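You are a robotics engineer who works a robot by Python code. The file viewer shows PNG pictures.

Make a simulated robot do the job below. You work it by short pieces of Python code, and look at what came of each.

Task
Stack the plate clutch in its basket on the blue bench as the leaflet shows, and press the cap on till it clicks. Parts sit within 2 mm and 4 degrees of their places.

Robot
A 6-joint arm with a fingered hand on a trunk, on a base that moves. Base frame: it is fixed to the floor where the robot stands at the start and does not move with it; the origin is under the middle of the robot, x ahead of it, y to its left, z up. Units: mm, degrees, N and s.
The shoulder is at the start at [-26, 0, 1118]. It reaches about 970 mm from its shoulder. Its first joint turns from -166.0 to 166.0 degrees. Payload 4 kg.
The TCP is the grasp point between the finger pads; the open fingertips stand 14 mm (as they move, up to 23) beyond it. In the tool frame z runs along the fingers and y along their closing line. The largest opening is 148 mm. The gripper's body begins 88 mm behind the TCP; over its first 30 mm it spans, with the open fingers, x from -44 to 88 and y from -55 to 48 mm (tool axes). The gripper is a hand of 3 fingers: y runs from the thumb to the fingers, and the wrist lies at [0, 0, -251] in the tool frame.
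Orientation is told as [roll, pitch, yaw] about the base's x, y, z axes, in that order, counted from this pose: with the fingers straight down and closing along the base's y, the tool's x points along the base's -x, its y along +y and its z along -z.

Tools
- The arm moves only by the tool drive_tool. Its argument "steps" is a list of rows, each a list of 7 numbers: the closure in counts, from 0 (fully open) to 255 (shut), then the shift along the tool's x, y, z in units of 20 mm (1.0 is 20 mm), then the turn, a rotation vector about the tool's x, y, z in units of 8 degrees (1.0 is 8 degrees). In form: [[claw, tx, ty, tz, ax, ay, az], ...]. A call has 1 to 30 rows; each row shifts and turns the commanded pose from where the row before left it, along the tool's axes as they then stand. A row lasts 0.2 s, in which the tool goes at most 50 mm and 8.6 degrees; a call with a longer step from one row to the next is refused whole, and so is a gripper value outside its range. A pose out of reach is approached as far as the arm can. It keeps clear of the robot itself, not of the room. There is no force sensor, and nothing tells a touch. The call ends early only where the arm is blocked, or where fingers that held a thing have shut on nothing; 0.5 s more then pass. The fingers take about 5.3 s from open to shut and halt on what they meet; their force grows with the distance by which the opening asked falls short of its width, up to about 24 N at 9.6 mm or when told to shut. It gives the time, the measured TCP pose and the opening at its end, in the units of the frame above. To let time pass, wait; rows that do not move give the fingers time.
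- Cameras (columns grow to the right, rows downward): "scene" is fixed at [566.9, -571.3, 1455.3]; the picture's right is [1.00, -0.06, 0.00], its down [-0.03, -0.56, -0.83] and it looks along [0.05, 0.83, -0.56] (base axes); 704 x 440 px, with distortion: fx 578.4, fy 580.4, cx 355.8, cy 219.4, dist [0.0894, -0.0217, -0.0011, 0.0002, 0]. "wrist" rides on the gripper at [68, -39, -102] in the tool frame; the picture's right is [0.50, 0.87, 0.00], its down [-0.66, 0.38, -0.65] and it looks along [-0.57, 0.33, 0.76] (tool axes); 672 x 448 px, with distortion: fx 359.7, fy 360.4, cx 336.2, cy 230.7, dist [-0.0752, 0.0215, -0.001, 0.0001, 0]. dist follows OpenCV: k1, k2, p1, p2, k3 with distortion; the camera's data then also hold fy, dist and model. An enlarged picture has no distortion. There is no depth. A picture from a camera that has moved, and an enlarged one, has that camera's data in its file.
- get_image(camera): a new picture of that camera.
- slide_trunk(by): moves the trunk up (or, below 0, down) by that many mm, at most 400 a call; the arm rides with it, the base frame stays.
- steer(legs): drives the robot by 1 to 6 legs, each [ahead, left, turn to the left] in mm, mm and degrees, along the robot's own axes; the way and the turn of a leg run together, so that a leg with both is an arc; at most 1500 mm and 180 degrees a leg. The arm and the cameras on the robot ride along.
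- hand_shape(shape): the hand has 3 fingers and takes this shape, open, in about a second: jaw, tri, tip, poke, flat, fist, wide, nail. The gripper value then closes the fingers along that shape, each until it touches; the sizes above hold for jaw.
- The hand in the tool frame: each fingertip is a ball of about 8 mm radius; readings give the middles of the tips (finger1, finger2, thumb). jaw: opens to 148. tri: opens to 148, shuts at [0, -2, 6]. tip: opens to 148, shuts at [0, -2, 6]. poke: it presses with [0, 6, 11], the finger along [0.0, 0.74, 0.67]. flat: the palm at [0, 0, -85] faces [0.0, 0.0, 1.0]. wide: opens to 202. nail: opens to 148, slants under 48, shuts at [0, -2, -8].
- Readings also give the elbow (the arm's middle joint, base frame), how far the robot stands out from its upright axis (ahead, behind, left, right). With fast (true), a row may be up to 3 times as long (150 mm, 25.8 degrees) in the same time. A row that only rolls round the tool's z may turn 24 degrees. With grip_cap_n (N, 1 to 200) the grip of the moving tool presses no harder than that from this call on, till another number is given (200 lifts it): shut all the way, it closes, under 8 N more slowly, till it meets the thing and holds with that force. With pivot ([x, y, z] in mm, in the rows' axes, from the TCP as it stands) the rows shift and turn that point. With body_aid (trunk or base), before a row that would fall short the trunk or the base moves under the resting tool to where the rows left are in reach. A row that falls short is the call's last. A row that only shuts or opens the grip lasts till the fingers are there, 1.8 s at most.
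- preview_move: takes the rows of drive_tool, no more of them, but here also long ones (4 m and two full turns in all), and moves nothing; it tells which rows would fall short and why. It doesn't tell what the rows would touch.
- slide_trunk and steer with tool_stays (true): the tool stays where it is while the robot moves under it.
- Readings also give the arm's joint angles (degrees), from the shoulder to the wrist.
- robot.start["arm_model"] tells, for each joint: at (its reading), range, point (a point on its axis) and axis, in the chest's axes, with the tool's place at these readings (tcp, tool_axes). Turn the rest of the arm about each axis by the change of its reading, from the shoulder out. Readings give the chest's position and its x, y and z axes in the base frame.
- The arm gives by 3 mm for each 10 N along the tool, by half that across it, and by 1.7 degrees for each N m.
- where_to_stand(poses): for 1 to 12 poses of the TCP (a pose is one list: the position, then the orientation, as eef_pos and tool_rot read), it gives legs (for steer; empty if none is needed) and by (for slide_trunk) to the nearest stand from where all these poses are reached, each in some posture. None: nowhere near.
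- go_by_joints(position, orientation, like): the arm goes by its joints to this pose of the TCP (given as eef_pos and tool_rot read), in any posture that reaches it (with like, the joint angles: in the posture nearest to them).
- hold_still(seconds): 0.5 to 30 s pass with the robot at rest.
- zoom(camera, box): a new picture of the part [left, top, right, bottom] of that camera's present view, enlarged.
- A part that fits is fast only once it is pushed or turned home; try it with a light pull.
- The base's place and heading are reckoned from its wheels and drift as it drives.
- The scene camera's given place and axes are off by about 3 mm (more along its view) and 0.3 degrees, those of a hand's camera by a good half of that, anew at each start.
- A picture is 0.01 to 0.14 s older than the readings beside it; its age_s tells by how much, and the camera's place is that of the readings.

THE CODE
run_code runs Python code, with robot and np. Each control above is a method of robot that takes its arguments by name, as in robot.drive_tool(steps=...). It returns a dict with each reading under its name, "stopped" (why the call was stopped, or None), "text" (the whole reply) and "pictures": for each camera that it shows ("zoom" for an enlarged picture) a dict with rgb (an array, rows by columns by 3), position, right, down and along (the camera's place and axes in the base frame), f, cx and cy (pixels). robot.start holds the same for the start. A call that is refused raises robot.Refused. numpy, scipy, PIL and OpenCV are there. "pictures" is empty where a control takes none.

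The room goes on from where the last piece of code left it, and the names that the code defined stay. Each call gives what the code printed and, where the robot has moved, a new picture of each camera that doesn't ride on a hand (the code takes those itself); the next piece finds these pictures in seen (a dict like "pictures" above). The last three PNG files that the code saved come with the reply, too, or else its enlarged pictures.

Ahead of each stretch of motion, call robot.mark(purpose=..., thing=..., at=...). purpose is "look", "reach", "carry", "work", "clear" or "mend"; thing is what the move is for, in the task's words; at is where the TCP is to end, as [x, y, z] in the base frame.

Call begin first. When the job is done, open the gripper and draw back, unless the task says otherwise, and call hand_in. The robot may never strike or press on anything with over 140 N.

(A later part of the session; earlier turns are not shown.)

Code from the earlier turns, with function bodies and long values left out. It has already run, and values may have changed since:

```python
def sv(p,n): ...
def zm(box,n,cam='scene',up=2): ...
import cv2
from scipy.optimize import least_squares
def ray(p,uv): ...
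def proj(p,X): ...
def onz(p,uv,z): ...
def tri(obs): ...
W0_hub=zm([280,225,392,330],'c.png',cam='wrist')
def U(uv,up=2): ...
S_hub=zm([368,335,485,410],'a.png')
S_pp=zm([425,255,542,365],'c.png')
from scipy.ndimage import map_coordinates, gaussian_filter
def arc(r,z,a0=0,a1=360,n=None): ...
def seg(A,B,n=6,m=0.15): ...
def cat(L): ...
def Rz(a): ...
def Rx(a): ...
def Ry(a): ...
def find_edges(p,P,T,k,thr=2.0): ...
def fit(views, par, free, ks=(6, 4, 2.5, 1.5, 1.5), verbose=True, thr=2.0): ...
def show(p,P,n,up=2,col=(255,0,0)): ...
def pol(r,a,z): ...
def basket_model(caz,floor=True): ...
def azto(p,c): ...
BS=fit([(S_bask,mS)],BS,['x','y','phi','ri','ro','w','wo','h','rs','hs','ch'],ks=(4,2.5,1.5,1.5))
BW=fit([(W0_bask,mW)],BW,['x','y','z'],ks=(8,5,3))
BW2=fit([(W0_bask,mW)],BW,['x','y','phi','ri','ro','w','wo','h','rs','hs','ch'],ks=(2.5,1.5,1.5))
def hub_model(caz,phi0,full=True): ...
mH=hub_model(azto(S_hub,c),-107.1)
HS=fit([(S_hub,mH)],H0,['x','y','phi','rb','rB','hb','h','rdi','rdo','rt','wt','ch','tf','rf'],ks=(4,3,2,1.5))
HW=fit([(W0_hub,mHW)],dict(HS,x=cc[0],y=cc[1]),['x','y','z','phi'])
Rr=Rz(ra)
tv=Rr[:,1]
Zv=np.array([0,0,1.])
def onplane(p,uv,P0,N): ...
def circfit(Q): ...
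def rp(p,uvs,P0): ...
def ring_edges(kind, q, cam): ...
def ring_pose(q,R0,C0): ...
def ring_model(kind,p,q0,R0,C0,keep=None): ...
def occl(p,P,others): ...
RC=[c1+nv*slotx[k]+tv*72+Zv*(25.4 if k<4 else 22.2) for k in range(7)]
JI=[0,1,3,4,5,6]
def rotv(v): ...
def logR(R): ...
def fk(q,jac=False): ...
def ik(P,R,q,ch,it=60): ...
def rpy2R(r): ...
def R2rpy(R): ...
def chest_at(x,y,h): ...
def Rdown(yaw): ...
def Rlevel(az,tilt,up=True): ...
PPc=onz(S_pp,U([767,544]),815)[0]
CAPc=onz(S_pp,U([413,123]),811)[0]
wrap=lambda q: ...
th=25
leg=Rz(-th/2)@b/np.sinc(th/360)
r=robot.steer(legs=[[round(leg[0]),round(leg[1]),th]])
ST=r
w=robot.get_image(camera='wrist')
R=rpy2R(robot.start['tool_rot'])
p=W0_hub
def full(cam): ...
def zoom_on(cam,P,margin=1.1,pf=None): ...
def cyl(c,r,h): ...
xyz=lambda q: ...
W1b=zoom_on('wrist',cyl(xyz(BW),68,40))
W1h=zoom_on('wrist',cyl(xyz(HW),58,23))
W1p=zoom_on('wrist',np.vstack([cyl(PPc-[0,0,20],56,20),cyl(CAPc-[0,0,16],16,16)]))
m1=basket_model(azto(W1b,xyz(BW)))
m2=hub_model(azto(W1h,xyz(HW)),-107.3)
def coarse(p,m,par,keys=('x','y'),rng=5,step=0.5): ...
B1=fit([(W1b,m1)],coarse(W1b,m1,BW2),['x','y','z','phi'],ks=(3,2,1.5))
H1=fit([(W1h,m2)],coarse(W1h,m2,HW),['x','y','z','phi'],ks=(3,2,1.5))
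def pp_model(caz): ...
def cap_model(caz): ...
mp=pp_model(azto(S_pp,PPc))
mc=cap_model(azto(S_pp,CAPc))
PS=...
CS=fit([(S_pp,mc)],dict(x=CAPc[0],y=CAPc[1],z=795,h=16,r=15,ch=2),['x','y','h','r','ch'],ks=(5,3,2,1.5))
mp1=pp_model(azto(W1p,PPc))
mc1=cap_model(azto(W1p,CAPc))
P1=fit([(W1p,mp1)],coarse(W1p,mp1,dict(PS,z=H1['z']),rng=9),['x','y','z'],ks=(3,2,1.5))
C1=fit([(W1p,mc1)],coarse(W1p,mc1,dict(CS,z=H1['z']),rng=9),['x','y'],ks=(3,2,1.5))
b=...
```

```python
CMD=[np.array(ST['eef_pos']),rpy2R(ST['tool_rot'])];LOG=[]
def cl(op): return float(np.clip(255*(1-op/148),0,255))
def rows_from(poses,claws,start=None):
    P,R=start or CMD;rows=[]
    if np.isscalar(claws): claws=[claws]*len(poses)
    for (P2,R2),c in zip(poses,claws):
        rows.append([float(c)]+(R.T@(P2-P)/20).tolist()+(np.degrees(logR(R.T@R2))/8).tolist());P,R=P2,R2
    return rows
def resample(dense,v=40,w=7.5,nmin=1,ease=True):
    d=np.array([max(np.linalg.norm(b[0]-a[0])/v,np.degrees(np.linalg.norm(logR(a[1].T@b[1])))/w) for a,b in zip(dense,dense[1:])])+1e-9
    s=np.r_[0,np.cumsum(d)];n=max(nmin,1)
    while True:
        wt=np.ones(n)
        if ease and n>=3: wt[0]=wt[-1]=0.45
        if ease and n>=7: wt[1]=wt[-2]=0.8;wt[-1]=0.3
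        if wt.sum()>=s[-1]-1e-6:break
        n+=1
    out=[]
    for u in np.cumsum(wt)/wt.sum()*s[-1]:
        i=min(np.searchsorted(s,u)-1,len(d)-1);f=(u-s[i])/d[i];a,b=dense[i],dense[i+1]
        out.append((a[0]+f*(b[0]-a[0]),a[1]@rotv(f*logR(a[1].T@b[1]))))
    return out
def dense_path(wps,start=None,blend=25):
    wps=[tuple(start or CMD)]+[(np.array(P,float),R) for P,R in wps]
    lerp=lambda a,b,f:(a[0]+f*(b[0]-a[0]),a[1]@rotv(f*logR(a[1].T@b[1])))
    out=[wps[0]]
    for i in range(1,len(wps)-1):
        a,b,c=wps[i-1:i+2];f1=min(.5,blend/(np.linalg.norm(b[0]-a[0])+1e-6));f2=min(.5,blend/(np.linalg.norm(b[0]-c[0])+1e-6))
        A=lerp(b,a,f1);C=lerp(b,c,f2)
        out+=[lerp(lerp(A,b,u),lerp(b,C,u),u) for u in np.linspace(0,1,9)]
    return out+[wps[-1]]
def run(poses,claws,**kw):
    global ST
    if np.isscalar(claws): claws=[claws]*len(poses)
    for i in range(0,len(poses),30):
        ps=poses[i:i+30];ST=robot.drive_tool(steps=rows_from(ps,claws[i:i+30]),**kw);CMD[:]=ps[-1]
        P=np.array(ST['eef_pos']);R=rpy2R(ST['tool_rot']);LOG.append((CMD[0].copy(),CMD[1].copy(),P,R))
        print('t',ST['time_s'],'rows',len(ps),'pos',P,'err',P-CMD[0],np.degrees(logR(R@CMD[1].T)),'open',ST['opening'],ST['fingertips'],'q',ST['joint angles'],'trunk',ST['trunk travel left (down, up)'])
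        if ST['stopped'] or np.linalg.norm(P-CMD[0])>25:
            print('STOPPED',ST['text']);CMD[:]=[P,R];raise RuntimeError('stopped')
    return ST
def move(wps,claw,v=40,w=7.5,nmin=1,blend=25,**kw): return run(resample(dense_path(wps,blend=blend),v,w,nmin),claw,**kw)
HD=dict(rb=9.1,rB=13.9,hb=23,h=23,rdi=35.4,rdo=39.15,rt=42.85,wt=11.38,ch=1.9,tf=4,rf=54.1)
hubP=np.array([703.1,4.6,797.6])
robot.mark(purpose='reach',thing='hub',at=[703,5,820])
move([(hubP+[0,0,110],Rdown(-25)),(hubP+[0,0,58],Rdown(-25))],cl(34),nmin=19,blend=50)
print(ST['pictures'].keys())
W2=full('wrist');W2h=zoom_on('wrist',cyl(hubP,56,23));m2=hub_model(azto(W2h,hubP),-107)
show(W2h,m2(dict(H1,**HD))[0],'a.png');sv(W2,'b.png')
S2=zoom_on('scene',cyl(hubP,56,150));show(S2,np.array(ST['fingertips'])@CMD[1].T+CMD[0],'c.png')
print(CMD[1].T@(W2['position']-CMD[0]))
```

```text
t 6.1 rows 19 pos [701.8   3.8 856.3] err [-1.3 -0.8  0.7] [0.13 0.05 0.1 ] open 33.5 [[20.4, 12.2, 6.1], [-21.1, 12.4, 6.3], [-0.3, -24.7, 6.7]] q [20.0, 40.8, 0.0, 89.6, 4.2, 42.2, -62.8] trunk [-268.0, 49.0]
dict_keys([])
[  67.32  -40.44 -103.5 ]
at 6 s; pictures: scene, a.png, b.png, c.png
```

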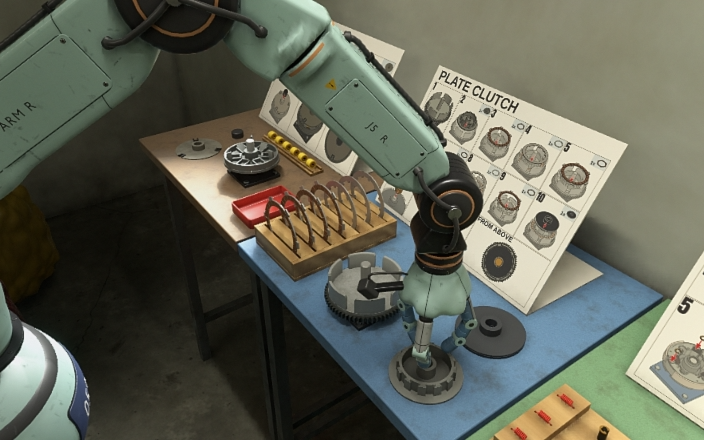

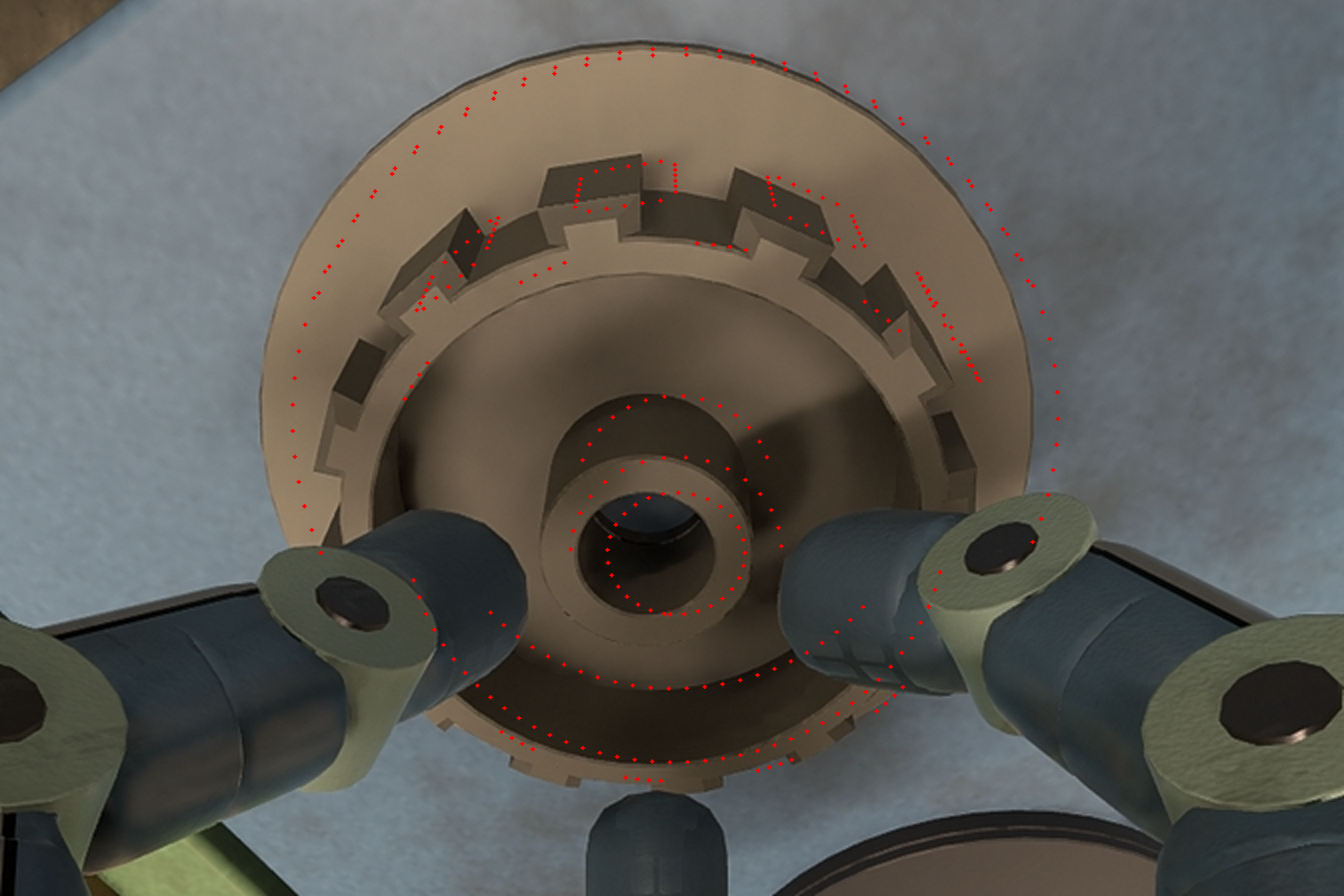

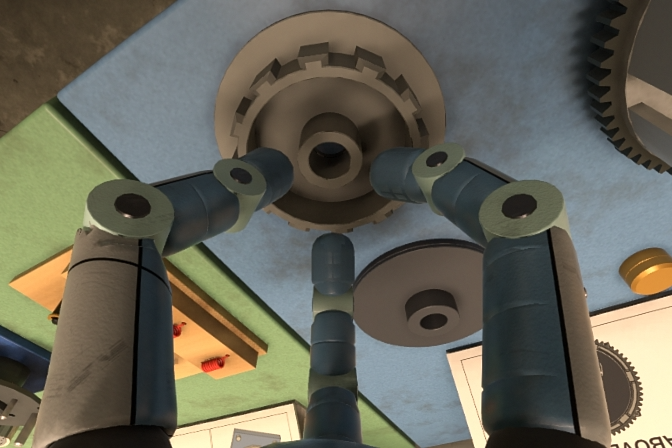

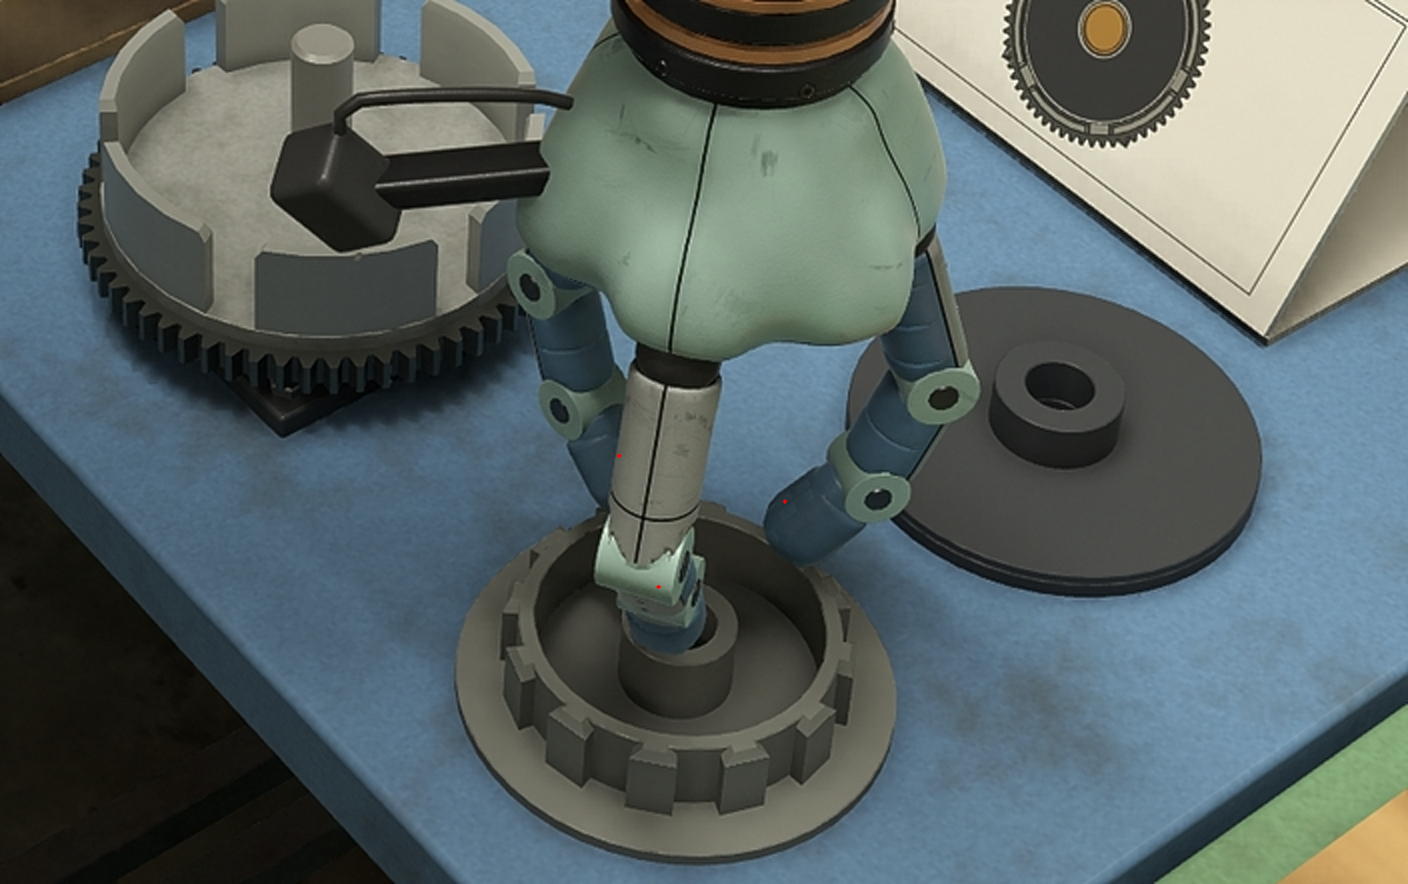

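```python
w=robot.get_image(camera='wrist');print(w['text'],w['taken'],w['pictures']['wrist']['position'],W2['position'],W2h['position'])
def fk_st(st):
    q=np.array(st['joint angles'])[JI];P,R=fk(q);cR=np.array(st['chest axes']).T;return np.array(st['chest position'])+cR@P,cR@R
print(fk_st(ST)[0],R2rpy(fk_st(ST)[1]),ST['eef_pos'],ST['tool_rot'],ST['chest position'],ST['chest axes']);print(fk_st(r)[0],r['eef_pos']);print(fk_st(robot.start)[0],robot.start['eef_pos'])
ST1=r;ST2=ST
def polymask(p,polys,up=2):
    m=np.ones(p['rgb'].shape[:2],np.uint8)
    for q in polys: cv2.fillPoly(m,[np.round(np.array(q)/up).astype(np.int32)],0)
    p['mask']=m
polymask(W2h,[[(0,600),(250,540),(430,500),(535,560),(530,640),(340,800),(0,896)],[(770,580),(850,500),(1100,480),(1344,600),(1344,896),(1000,740),(790,690)]])
H2=fit([(W2h,m2)],coarse(W2h,m2,dict(H1,**HD),rng=6),['x','y','z','phi'],ks=(4,3,2,1.5))
fit([(W2h,m2)],dict(H2,rx=0,ry=0),['x','y','z','phi','rx','ry'],ks=(2,1.5))
W2p=zoom_on('wrist',cyl(xyz(P1),58,20));W2c=zoom_on('wrist',cyl(xyz(C1),16,16))
mp2=pp_model(azto(W2p,PPc));mc2=cap_model(azto(W2c,CAPc))
P2=fit([(W2p,mp2)],coarse(W2p,mp2,P1,rng=8),['x','y','z'],ks=(4,3,2,1.5))
C2=fit([(W2c,mc2)],coarse(W2c,mc2,C1,rng=8),['x','y'],ks=(4,3,2,1.5))
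Wf1=zm([70,130,300,260],'a.png',cam='wrist');Wf2=zm([355,130,585,260],'b.png',cam='wrist');Sf=zm([385,300,502,373],'c.png')
```

```text
taken  [625.   -3.6 959.1] [625.   -3.6 959.1] [625.   -3.6 959.1]
[703.5    4.17 856.09] [  0.05   0.09 -24.89] [701.8, 3.8, 856.3] [0.1, 0.1, -24.9] [114.6, -61.8, 1121.4] [[0.8957, 0.4223, -0.1391], [-0.4265, 0.9045, 0.0], [0.1258, 0.0593, 0.9903]]
[ 612.77    0.27 1098.15] [612.2, 0.4, 1099.8]
[ 421.54 -156.01 1098.51] [421.1, -155.9, 1099.9]
n 271 med 0.27 inl 0.89 {'x': 702.74, 'y': 0.79, 'z': 799.43, 'phi': -107.24}
n 270 med 0.27 inl 0.89 {'x': 702.73, 'y': 0.78, 'z': 799.44, 'phi': -107.23, 'rx': -0.04, 'ry': 0.03}
n 129 med 0.24 inl 0.76 {'x': 815.74, 'y': 77.9, 'z': 799.63}
n 47 med 0.51 inl 0.6 {'x': 774.65, 'y': 219.25}
at 6 s; pictures: a.png, b.png, c.png
```

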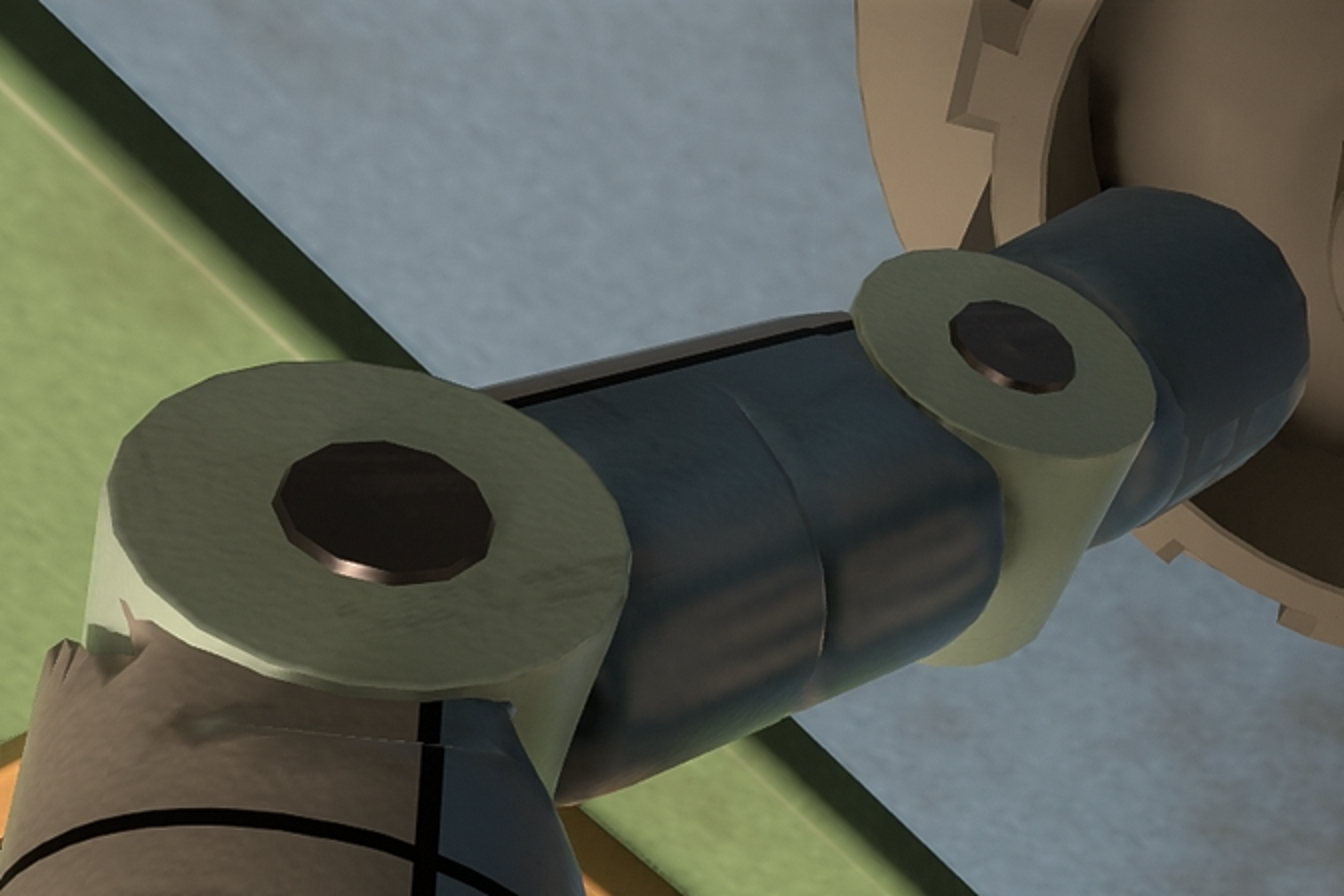

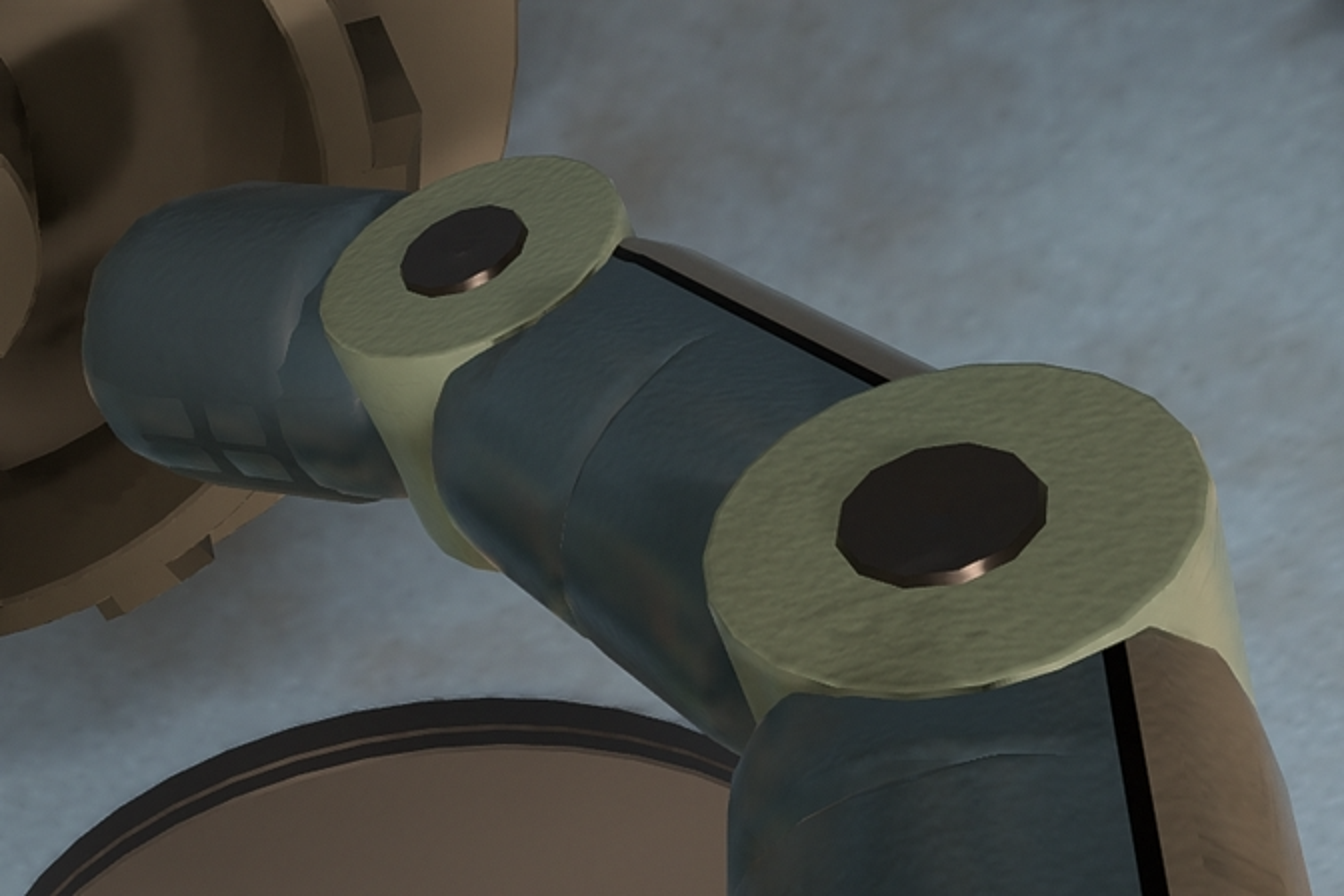

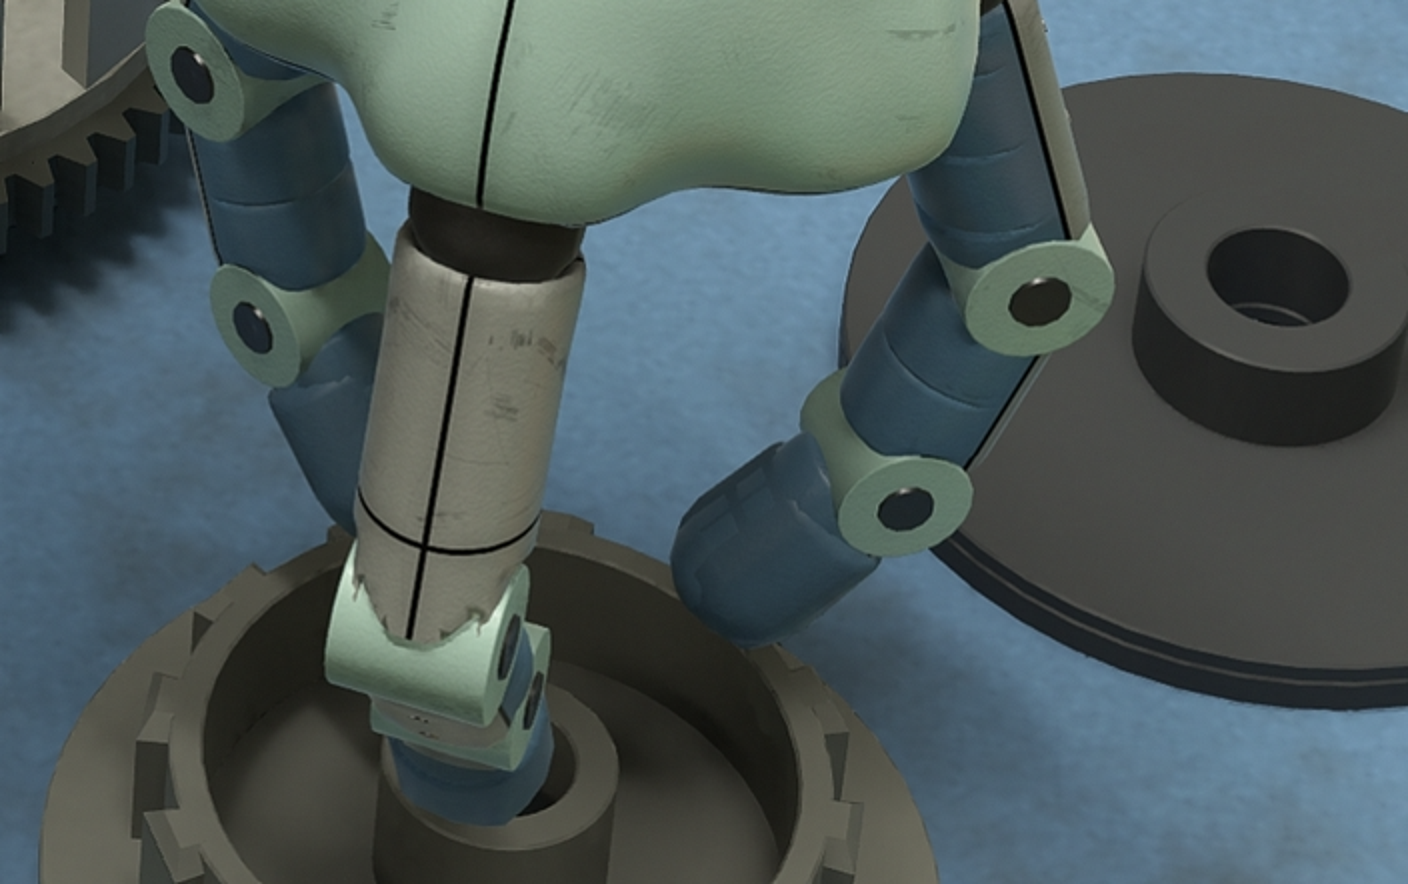

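```python
def camR(p): return np.c_[p['right'],p['down'],p['along']]
def ortho(R): u,s,v=np.linalg.svd(R);return u@v
def setcam(p,P,R): return dict(p,position=np.array(P),right=R[:,0],down=R[:,1],along=R[:,2])
HS=fit([(S_hub,mH)],dict(HS,**HD),['x','y','phi'],ks=(3,2,1.5))
# frame G = scene camera frame shifted so that the hub is where the wrist camera sees it
dS=xyz(H2)-xyz(HS);print('scene shift',dS,H2['phi']-HS['phi'])
RS=Rz(0.35);
def Sg(p): return setcam(p,RS@(p['position']-xyz(HS))+xyz(H2),RS@ortho(camR(p)))
Rt=rpy2R([0.07,0.09,-24.9]);FA=[30,150,270]
def jp(f,r,z,w): return Rz(FA[f])@[r,w,z]
obs=[(Sg(Sf),(191,75),0,0,-1),(Sg(Sf),(252,328),0,1,-1),(Sg(Sf),(1040,302),1,0,1),(Sg(Sf),(906,510),1,1,1),(Sg(Sf),(512,648),2,0,-1),(Sg(Sf),(535,702),2,1,-1),
     (Wf1,(384,506),2,0,1),(Wf1,(1012,344),2,1,1),(Wf2,(942,509),0,0,-1),(Wf2,(464,247),0,1,-1)]
def res(x):
    T=np.array([x[0],x[1],856.3]);J=x[4:].reshape(3,2,2)
    return np.concatenate([np.cross(T+Rt@jp(f,*J[f,j],s*x[2+j])-p['position'],ray(p,U(uv))[0]) for p,uv,f,j,s in obs])
s=least_squares(res,np.r_[702,3,10,10,[50,-38,35,-10]*3]);print(s.x[:4],s.x[4:].reshape(3,4),abs(s.fun).max())
T=np.array([s.x[0],s.x[1],856.3])
tips=np.array(ST['fingertips'])@Rt.T+T
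def ball(p,c,r=8):
    d=c-p['position'];d/=np.linalg.norm(d);a=np.cross(d,[0.1,0.2,1]);a/=np.linalg.norm(a);b=np.cross(d,a);t=np.linspace(0,6.28,40)[:,None];return c+r*(np.cos(t)*a+np.sin(t)*b)
for p,n in ((Sg(Sf),'a.png'),(W2h,'b.png')): show(p,np.vstack([ball(p,c) for c in tips]),n)
```

```text
n 306 med 0.22 inl 0.87 {'x': 702.86, 'y': -1.34, 'phi': -107.53}
scene shift [-0.12  2.13  4.43] 0.28925282956022613
[705.48   2.43   9.29   8.47] [[ 53.17 -40.67  41.04  -8.51]
 [ 52.66 -40.95  40.64  -8.73]
 [ 54.71 -41.39  35.36 -13.19]] 0.0318942291757871
at 6 s; pictures: a.png, b.png
```

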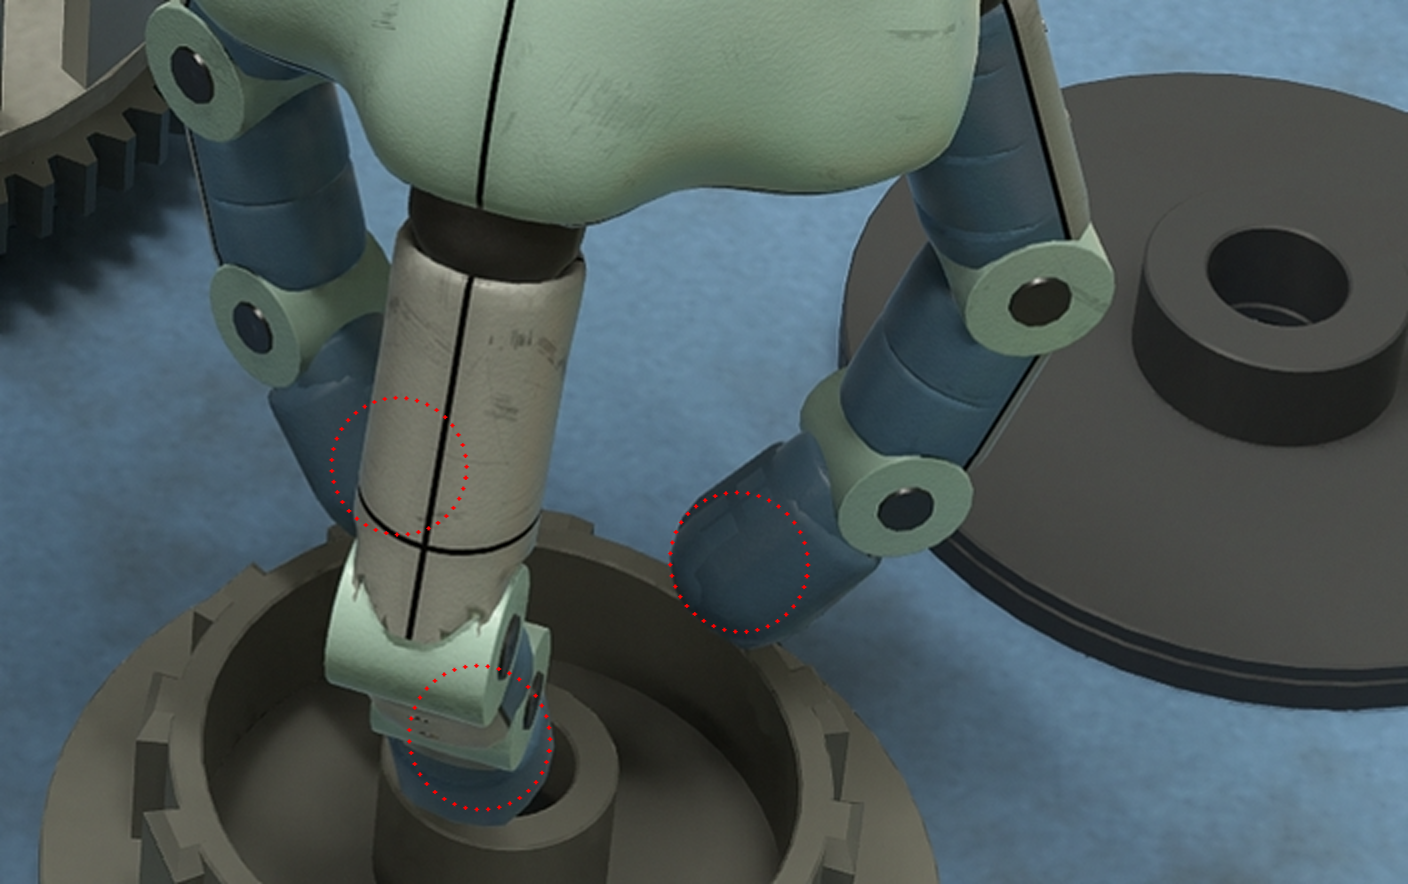

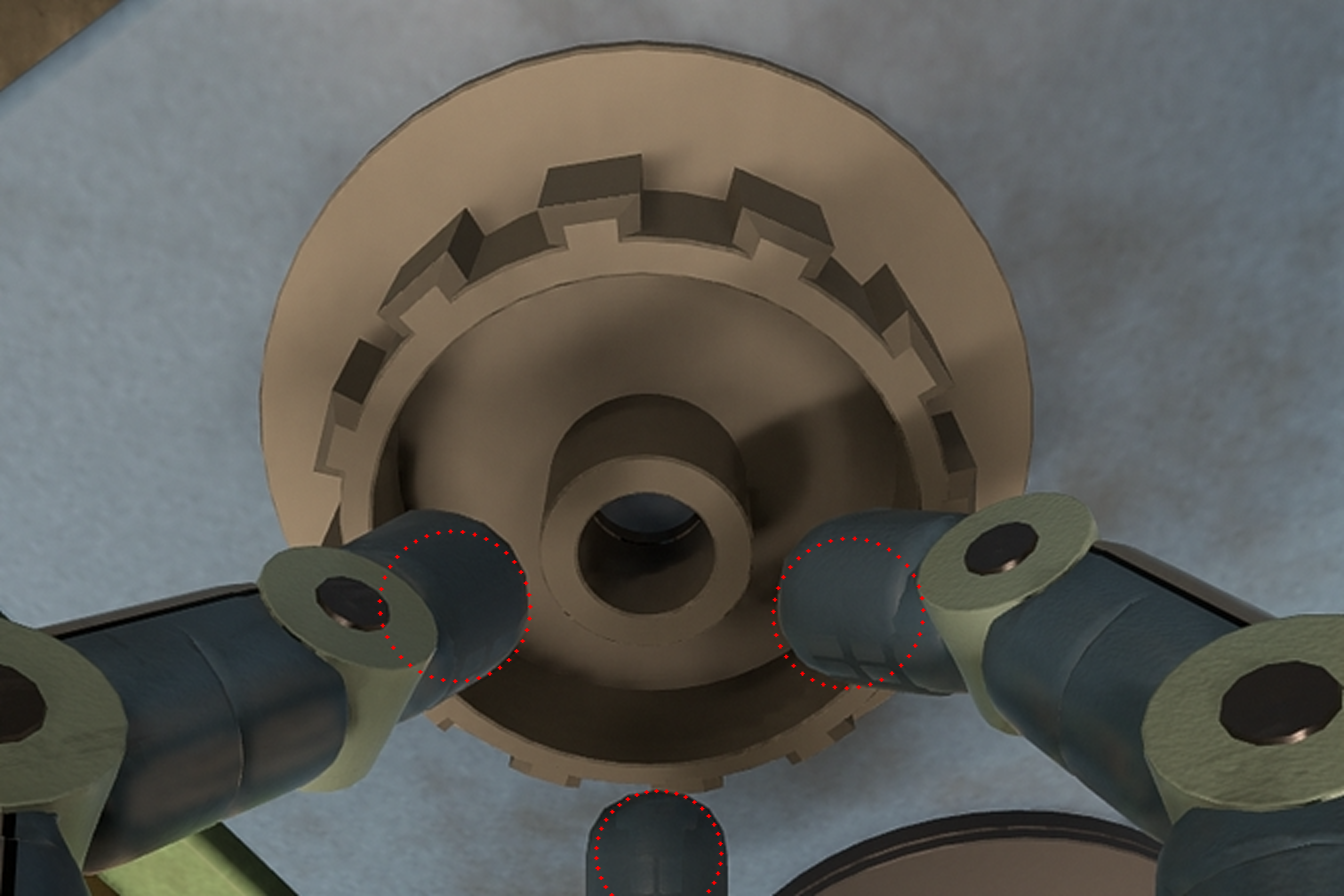

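```python
MP=Rt.T@(W2['position']-T);MR=ortho(Rt.T@camR(W2));print(MP,MR.round(4).tolist())
P=CMD[0]+[-2.7,-1.6,0];R=CMD[1]
ps=[(P+[0,0,-d],R) for d in (10,20,25,27.6,29.1,29.1,29.1)]
run(ps,[cl(30.5)]*4+[255]*3)
W3h=zoom_on('wrist',cyl(xyz(H2),56,23));show(W3h,m2(H2)[0],'a.png');Sf=zm([368,325,485,405],'b.png')
```

```text
[  70.62  -39.23 -102.74] [[0.5, -0.6566, -0.5647], [0.866, 0.3785, 0.3267], [-0.0008, -0.6524, 0.7579]]
t 7.8 rows 7 pos [701.    4.4 824.8] err [ 0.6  1.4 -1.7] [0.22 0.01 0.1 ] open 24.5 [[15.8, 10.1, 5.8], [-14.9, 8.7, 4.6], [0.0, -19.4, 5.5]] q [19.9, 43.8, 0.0, 89.8, 4.4, 39.0, -63.1] trunk [-268.0, 49.0]
at 8 s; pictures: scene, a.png, b.png
```

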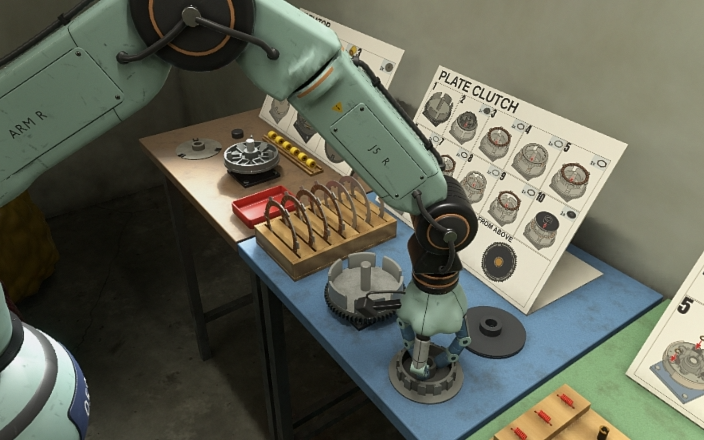

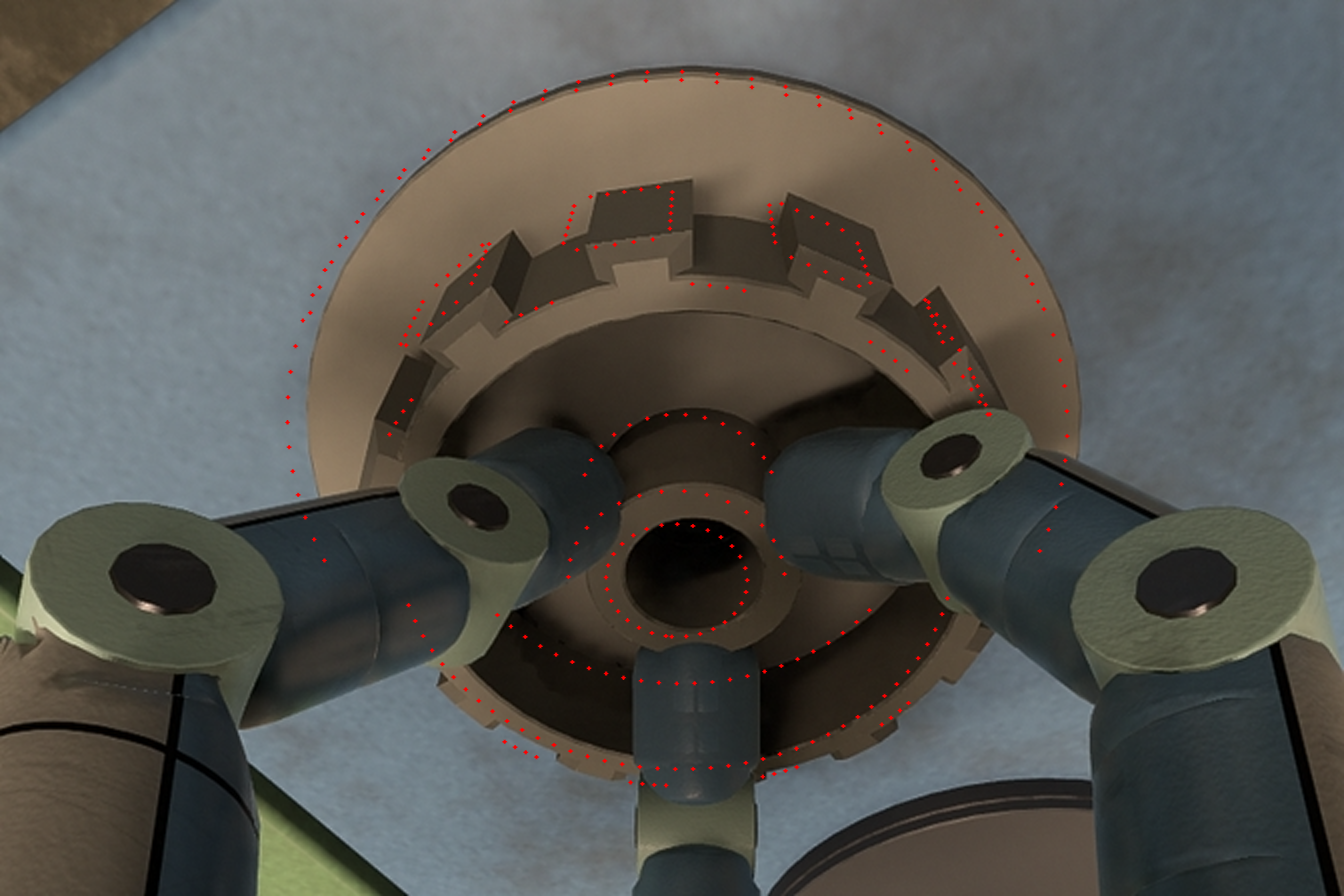

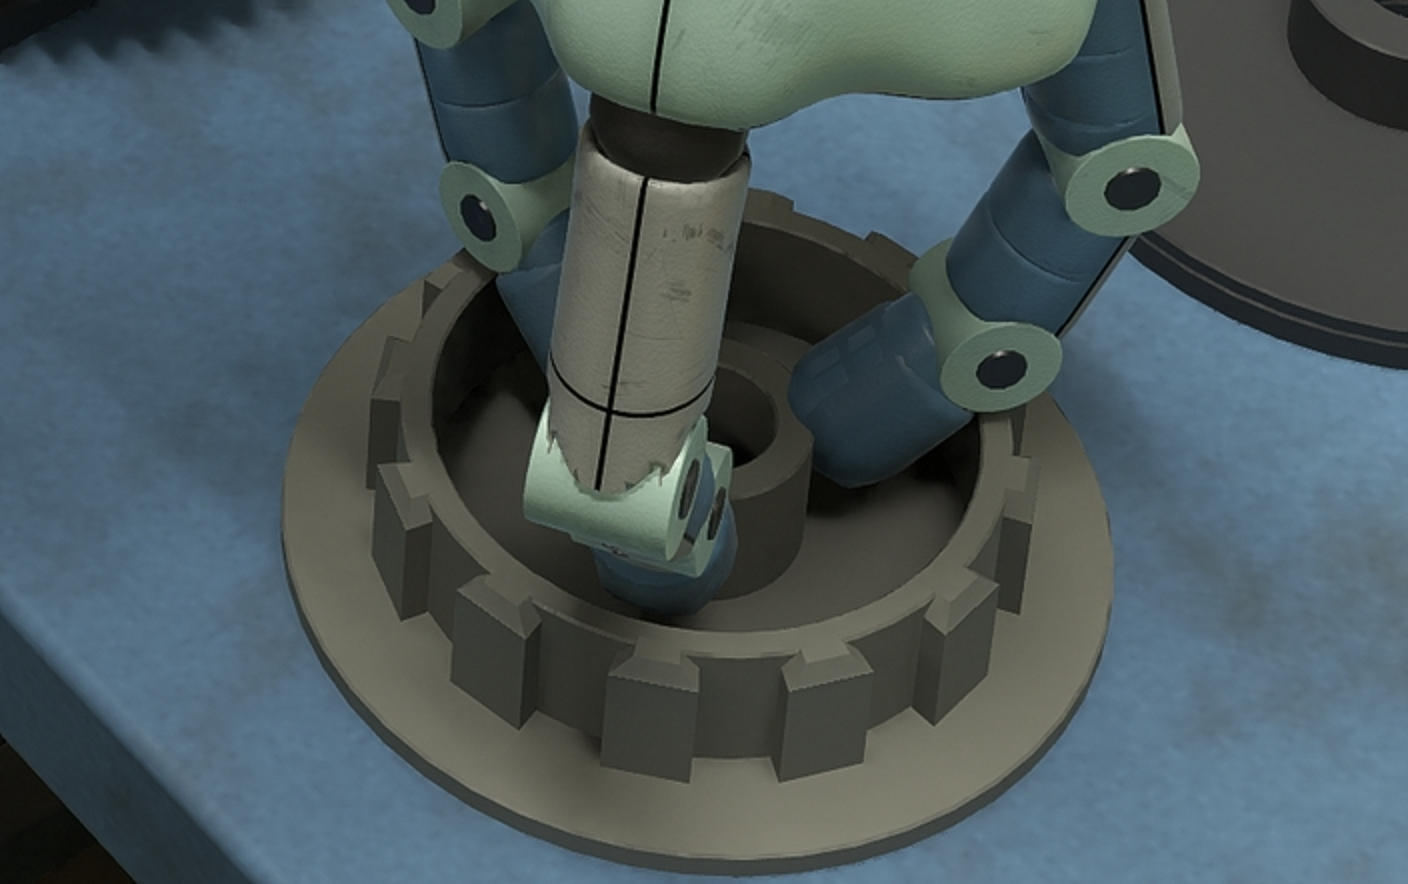

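```python
OFF=np.array([700.36,2.96,798.7]);HS0=xyz(HS).copy();RS=Rz(0.3)
def s2c(X): return (np.array(X)-HS0)@RS.T+OFF
def Sg(p): return setcam(p,s2c(p['position']),RS@ortho(camR(p)))
def Wg(p): return setcam(p,CMD[0]+CMD[1]@MP,ortho(camR(p)))
def G(cam,p): return Sg(p) if cam=='scene' else Wg(p)
def look(cam,P,margin=1.1): return G(cam,zoom_on(cam,P,margin,G(cam,full(cam))))
BC=s2c(xyz(BS));BQ=dict(BS,x=BC[0],y=BC[1],z=BC[2],phi=BS['phi']+0.3,w=14.1);print(BC,BQ['phi'])
P=CMD[0].copy();tgt=np.r_[BC[:2],P[2]+90]
robot.mark(purpose='carry',thing='hub',at=[round(tgt[0]),round(tgt[1]),857])
move([(P+[0,0,25],CMD[1]),(P+(tgt-P)*[.25,.25,0]+[0,0,98],Rdown(-25.6)),(tgt,Rdown(-27.3))],255,v=32,blend=35)
def hub_in_hand(z0):
    global Ws,Ss
    c=np.r_[CMD[0][:2],z0];Ws=look('wrist',np.vstack([cyl(c,56,23),cyl(BC,62,29)]));Ss=look('scene',np.vstack([cyl(c,56,23),cyl(BC,62,29)]))
    return dict(HD,x=c[0],y=c[1],z=z0,phi=-109.6,rx=0,ry=0)
HQ=hub_in_hand(888.7)
for p,n in ((Ws,'a.png'),(Ss,'b.png')): show(p,[hub_model(azto(p,BC),-109.6)(HQ)[0],basket_model(azto(p,BC))(BQ)[0]],n)
```

```text
[623.42 160.84 828.4 ] 2.709985215179432
t 10.1 rows 9 pos [622.1 160.9 919.4] err [-1.32  0.06  2.9 ] [-0.05 -0.09  0.1 ] open 24.5 [[15.8, 10.1, 5.8], [-14.9, 8.7, 4.6], [0.2, -17.8, 5.0]] q [1.7, 29.5, 0.0, 98.7, 0.3, 43.6, -39.4] trunk [-268.0, 49.0]
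at 10 s; pictures: scene, a.png, b.png
```

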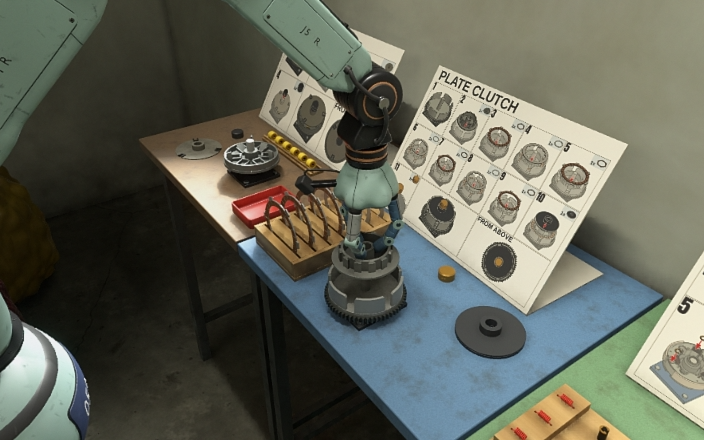

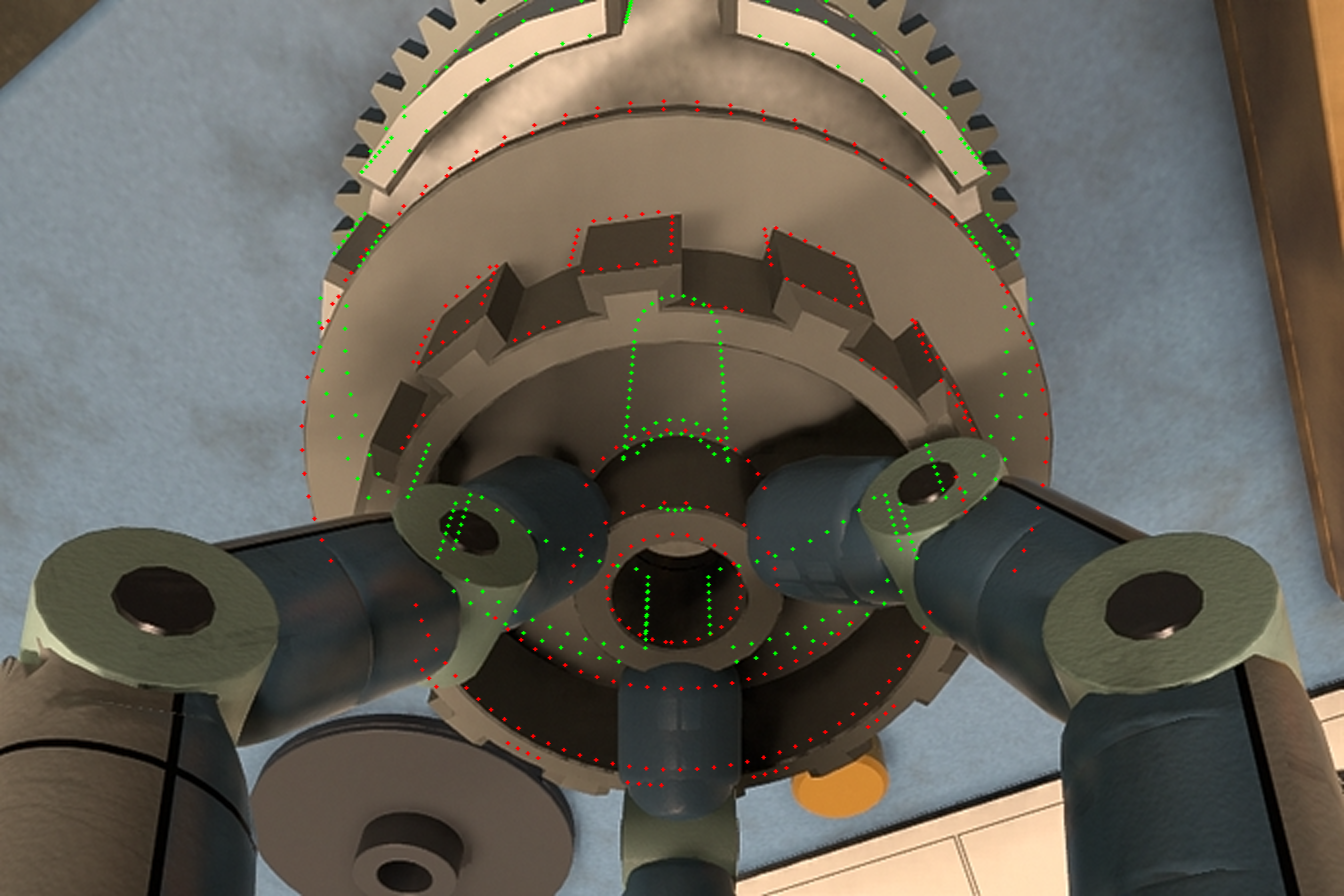

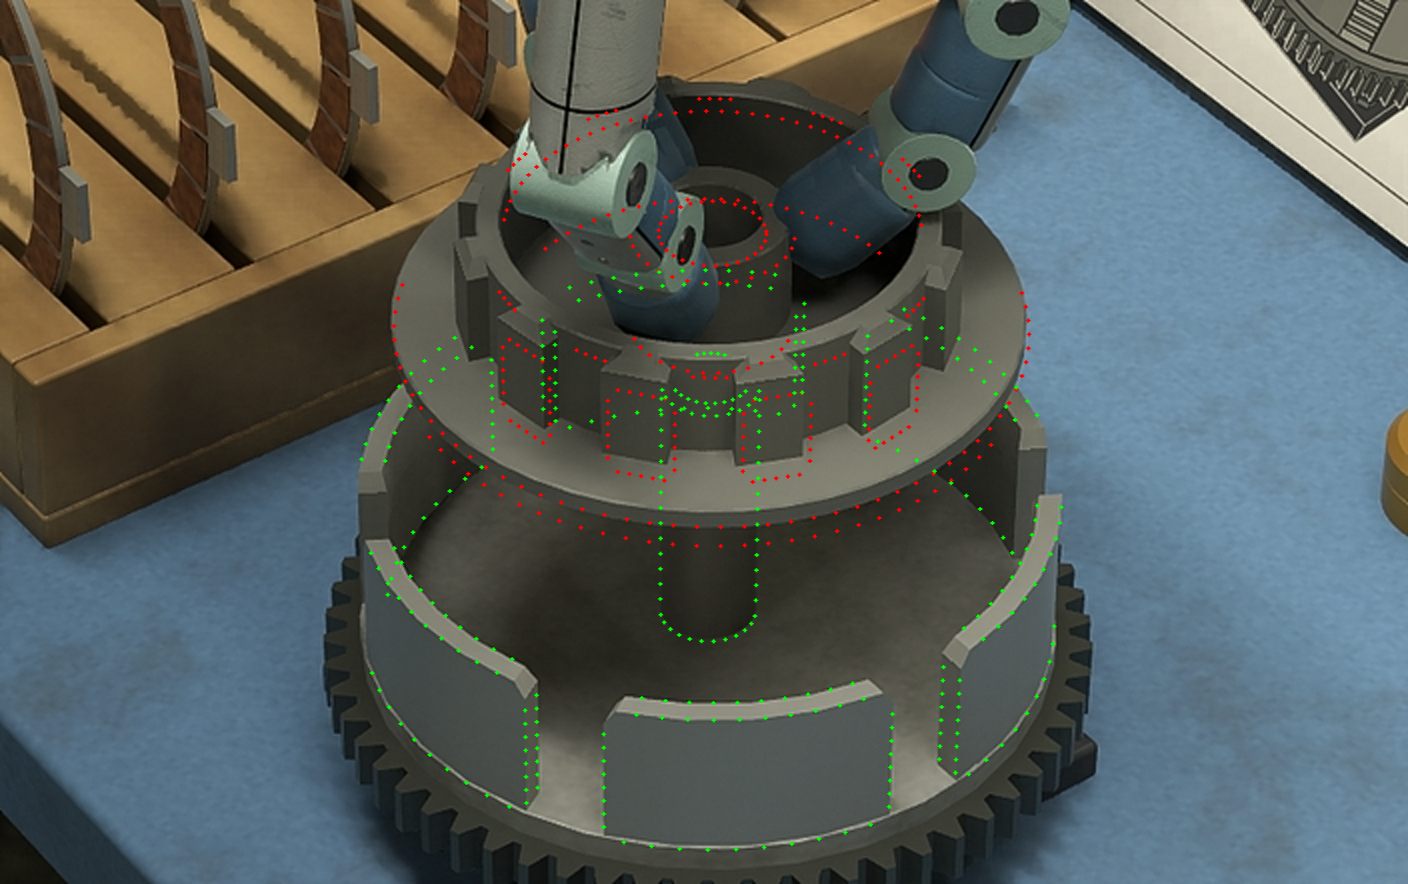

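```python
def shifted(m): 
    def f(q):
        P,T=m(q);return P-[q['dx'],q['dy'],q['dz']],T
    return f
def fixed(m,q0,sel=None):
    P,T=m(q0)
    if sel is not None: k=sel(P);P,T=P[k],T[k]
    return lambda q:(P,T)
def subsel(m,q0,sel):
    k=sel(m(q0)[0])
    def f(q):
        P,T=m(q);return P[k],T[k]
    return f
def notdisc(p,P,C,r):
    d=P-p['position'];t=(C[2]-p['position'][2])/d[:,2];X=p['position']+d*t[:,None];return ~((t<1)&(np.linalg.norm(X-C,axis=1)<r))
def finger_segs(st=None,pose=None):
    st=st or ST;P,R=pose or CMD;out=[]
    for f,tp in enumerate(st['fingertips']):
        r=np.hypot(tp[0],tp[1]);z=tp[2];k=(24-r)
        dip=(r+(17+0.1*k if f<2 else 10.7+0.12*k),z-(14.7-0.12*k if f<2 else 19.8-0.07*k));pip=((53 if f<2 else 54.7)-0.4*k,-41+0.12*k)
        pts=[P+R@jp(f,a,b,0) for a,b in ((r,z),dip,pip,(36,-90))]
        out+=[(pts[0],pts[1],11),(pts[1],pts[2],12),(pts[2],pts[3],13)]
    return out
def nofinger(p,P,body=False):
    ok=np.ones(len(P),bool);d=P-p['position'];L=np.linalg.norm(d,axis=1);d=d/L[:,None]
    segs=finger_segs()
    if body: segs=segs+[(CMD[0]+CMD[1]@[0,0,-120],CMD[0]+CMD[1]@[0,0,-260],58),(CMD[0]+CMD[1]@[0,0,-115],CMD[0]+CMD[1]@[75,-43,-112],20)]
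    for A,B,r in segs:
        for u in np.linspace(0,1,9):
            c=A+u*(B-A)-p['position'];t=d@c;ok&=~((np.linalg.norm(c-d*t[:,None],axis=1)<r)&(t<L+3))
    return ok
Wb=look('wrist',cyl(BC,70,29)[[*range(8,16),*range(32,40)]],1.3)
q=dict(HQ,dx=0,dy=0,dz=2.5,z=891.7,phi=-110.7)
vs=[(Ws,shifted(subsel(hub_model(azto(Ws,BC),-110),q,lambda P:nofinger(Ws,P)))),(Ss,subsel(hub_model(azto(Ss,BC),-110),q,lambda P:nofinger(Ss,P))),
    (Ws,shifted(fixed(basket_model(azto(Ws,BC)),BQ,lambda P:notdisc(Ws,P,xyz(HQ),56))))]
q=fit(vs,q,['x','y','z','phi','rx','ry','dx','dy','dz'],ks=(6,4,3,2,1.5))
print('offset',xyz(q)-BC,'fk',fk_st(ST)[0]-CMD[0],'cam',full('wrist')['position']-Ws['position'])
show(Ws,[vs[0][1](q)[0],vs[2][1](q)[0]],'a.png');show(Ss,vs[1][1](q)[0],'b.png')
```

```text
n 509 med 0.26 inl 0.82 {'x': 622.94, 'y': 161.57, 'z': 891.7, 'phi': -110.37, 'rx': -0.03, 'ry': -0.41, 'dx': -0.57, 'dy': 0.15, 'dz': 1.41}
offset [-0.48  0.73 63.3 ] fk [-0.    0.3   0.76] cam [ 2.03 -1.46 -0.24]
at 10 s; pictures: a.png, b.png
```

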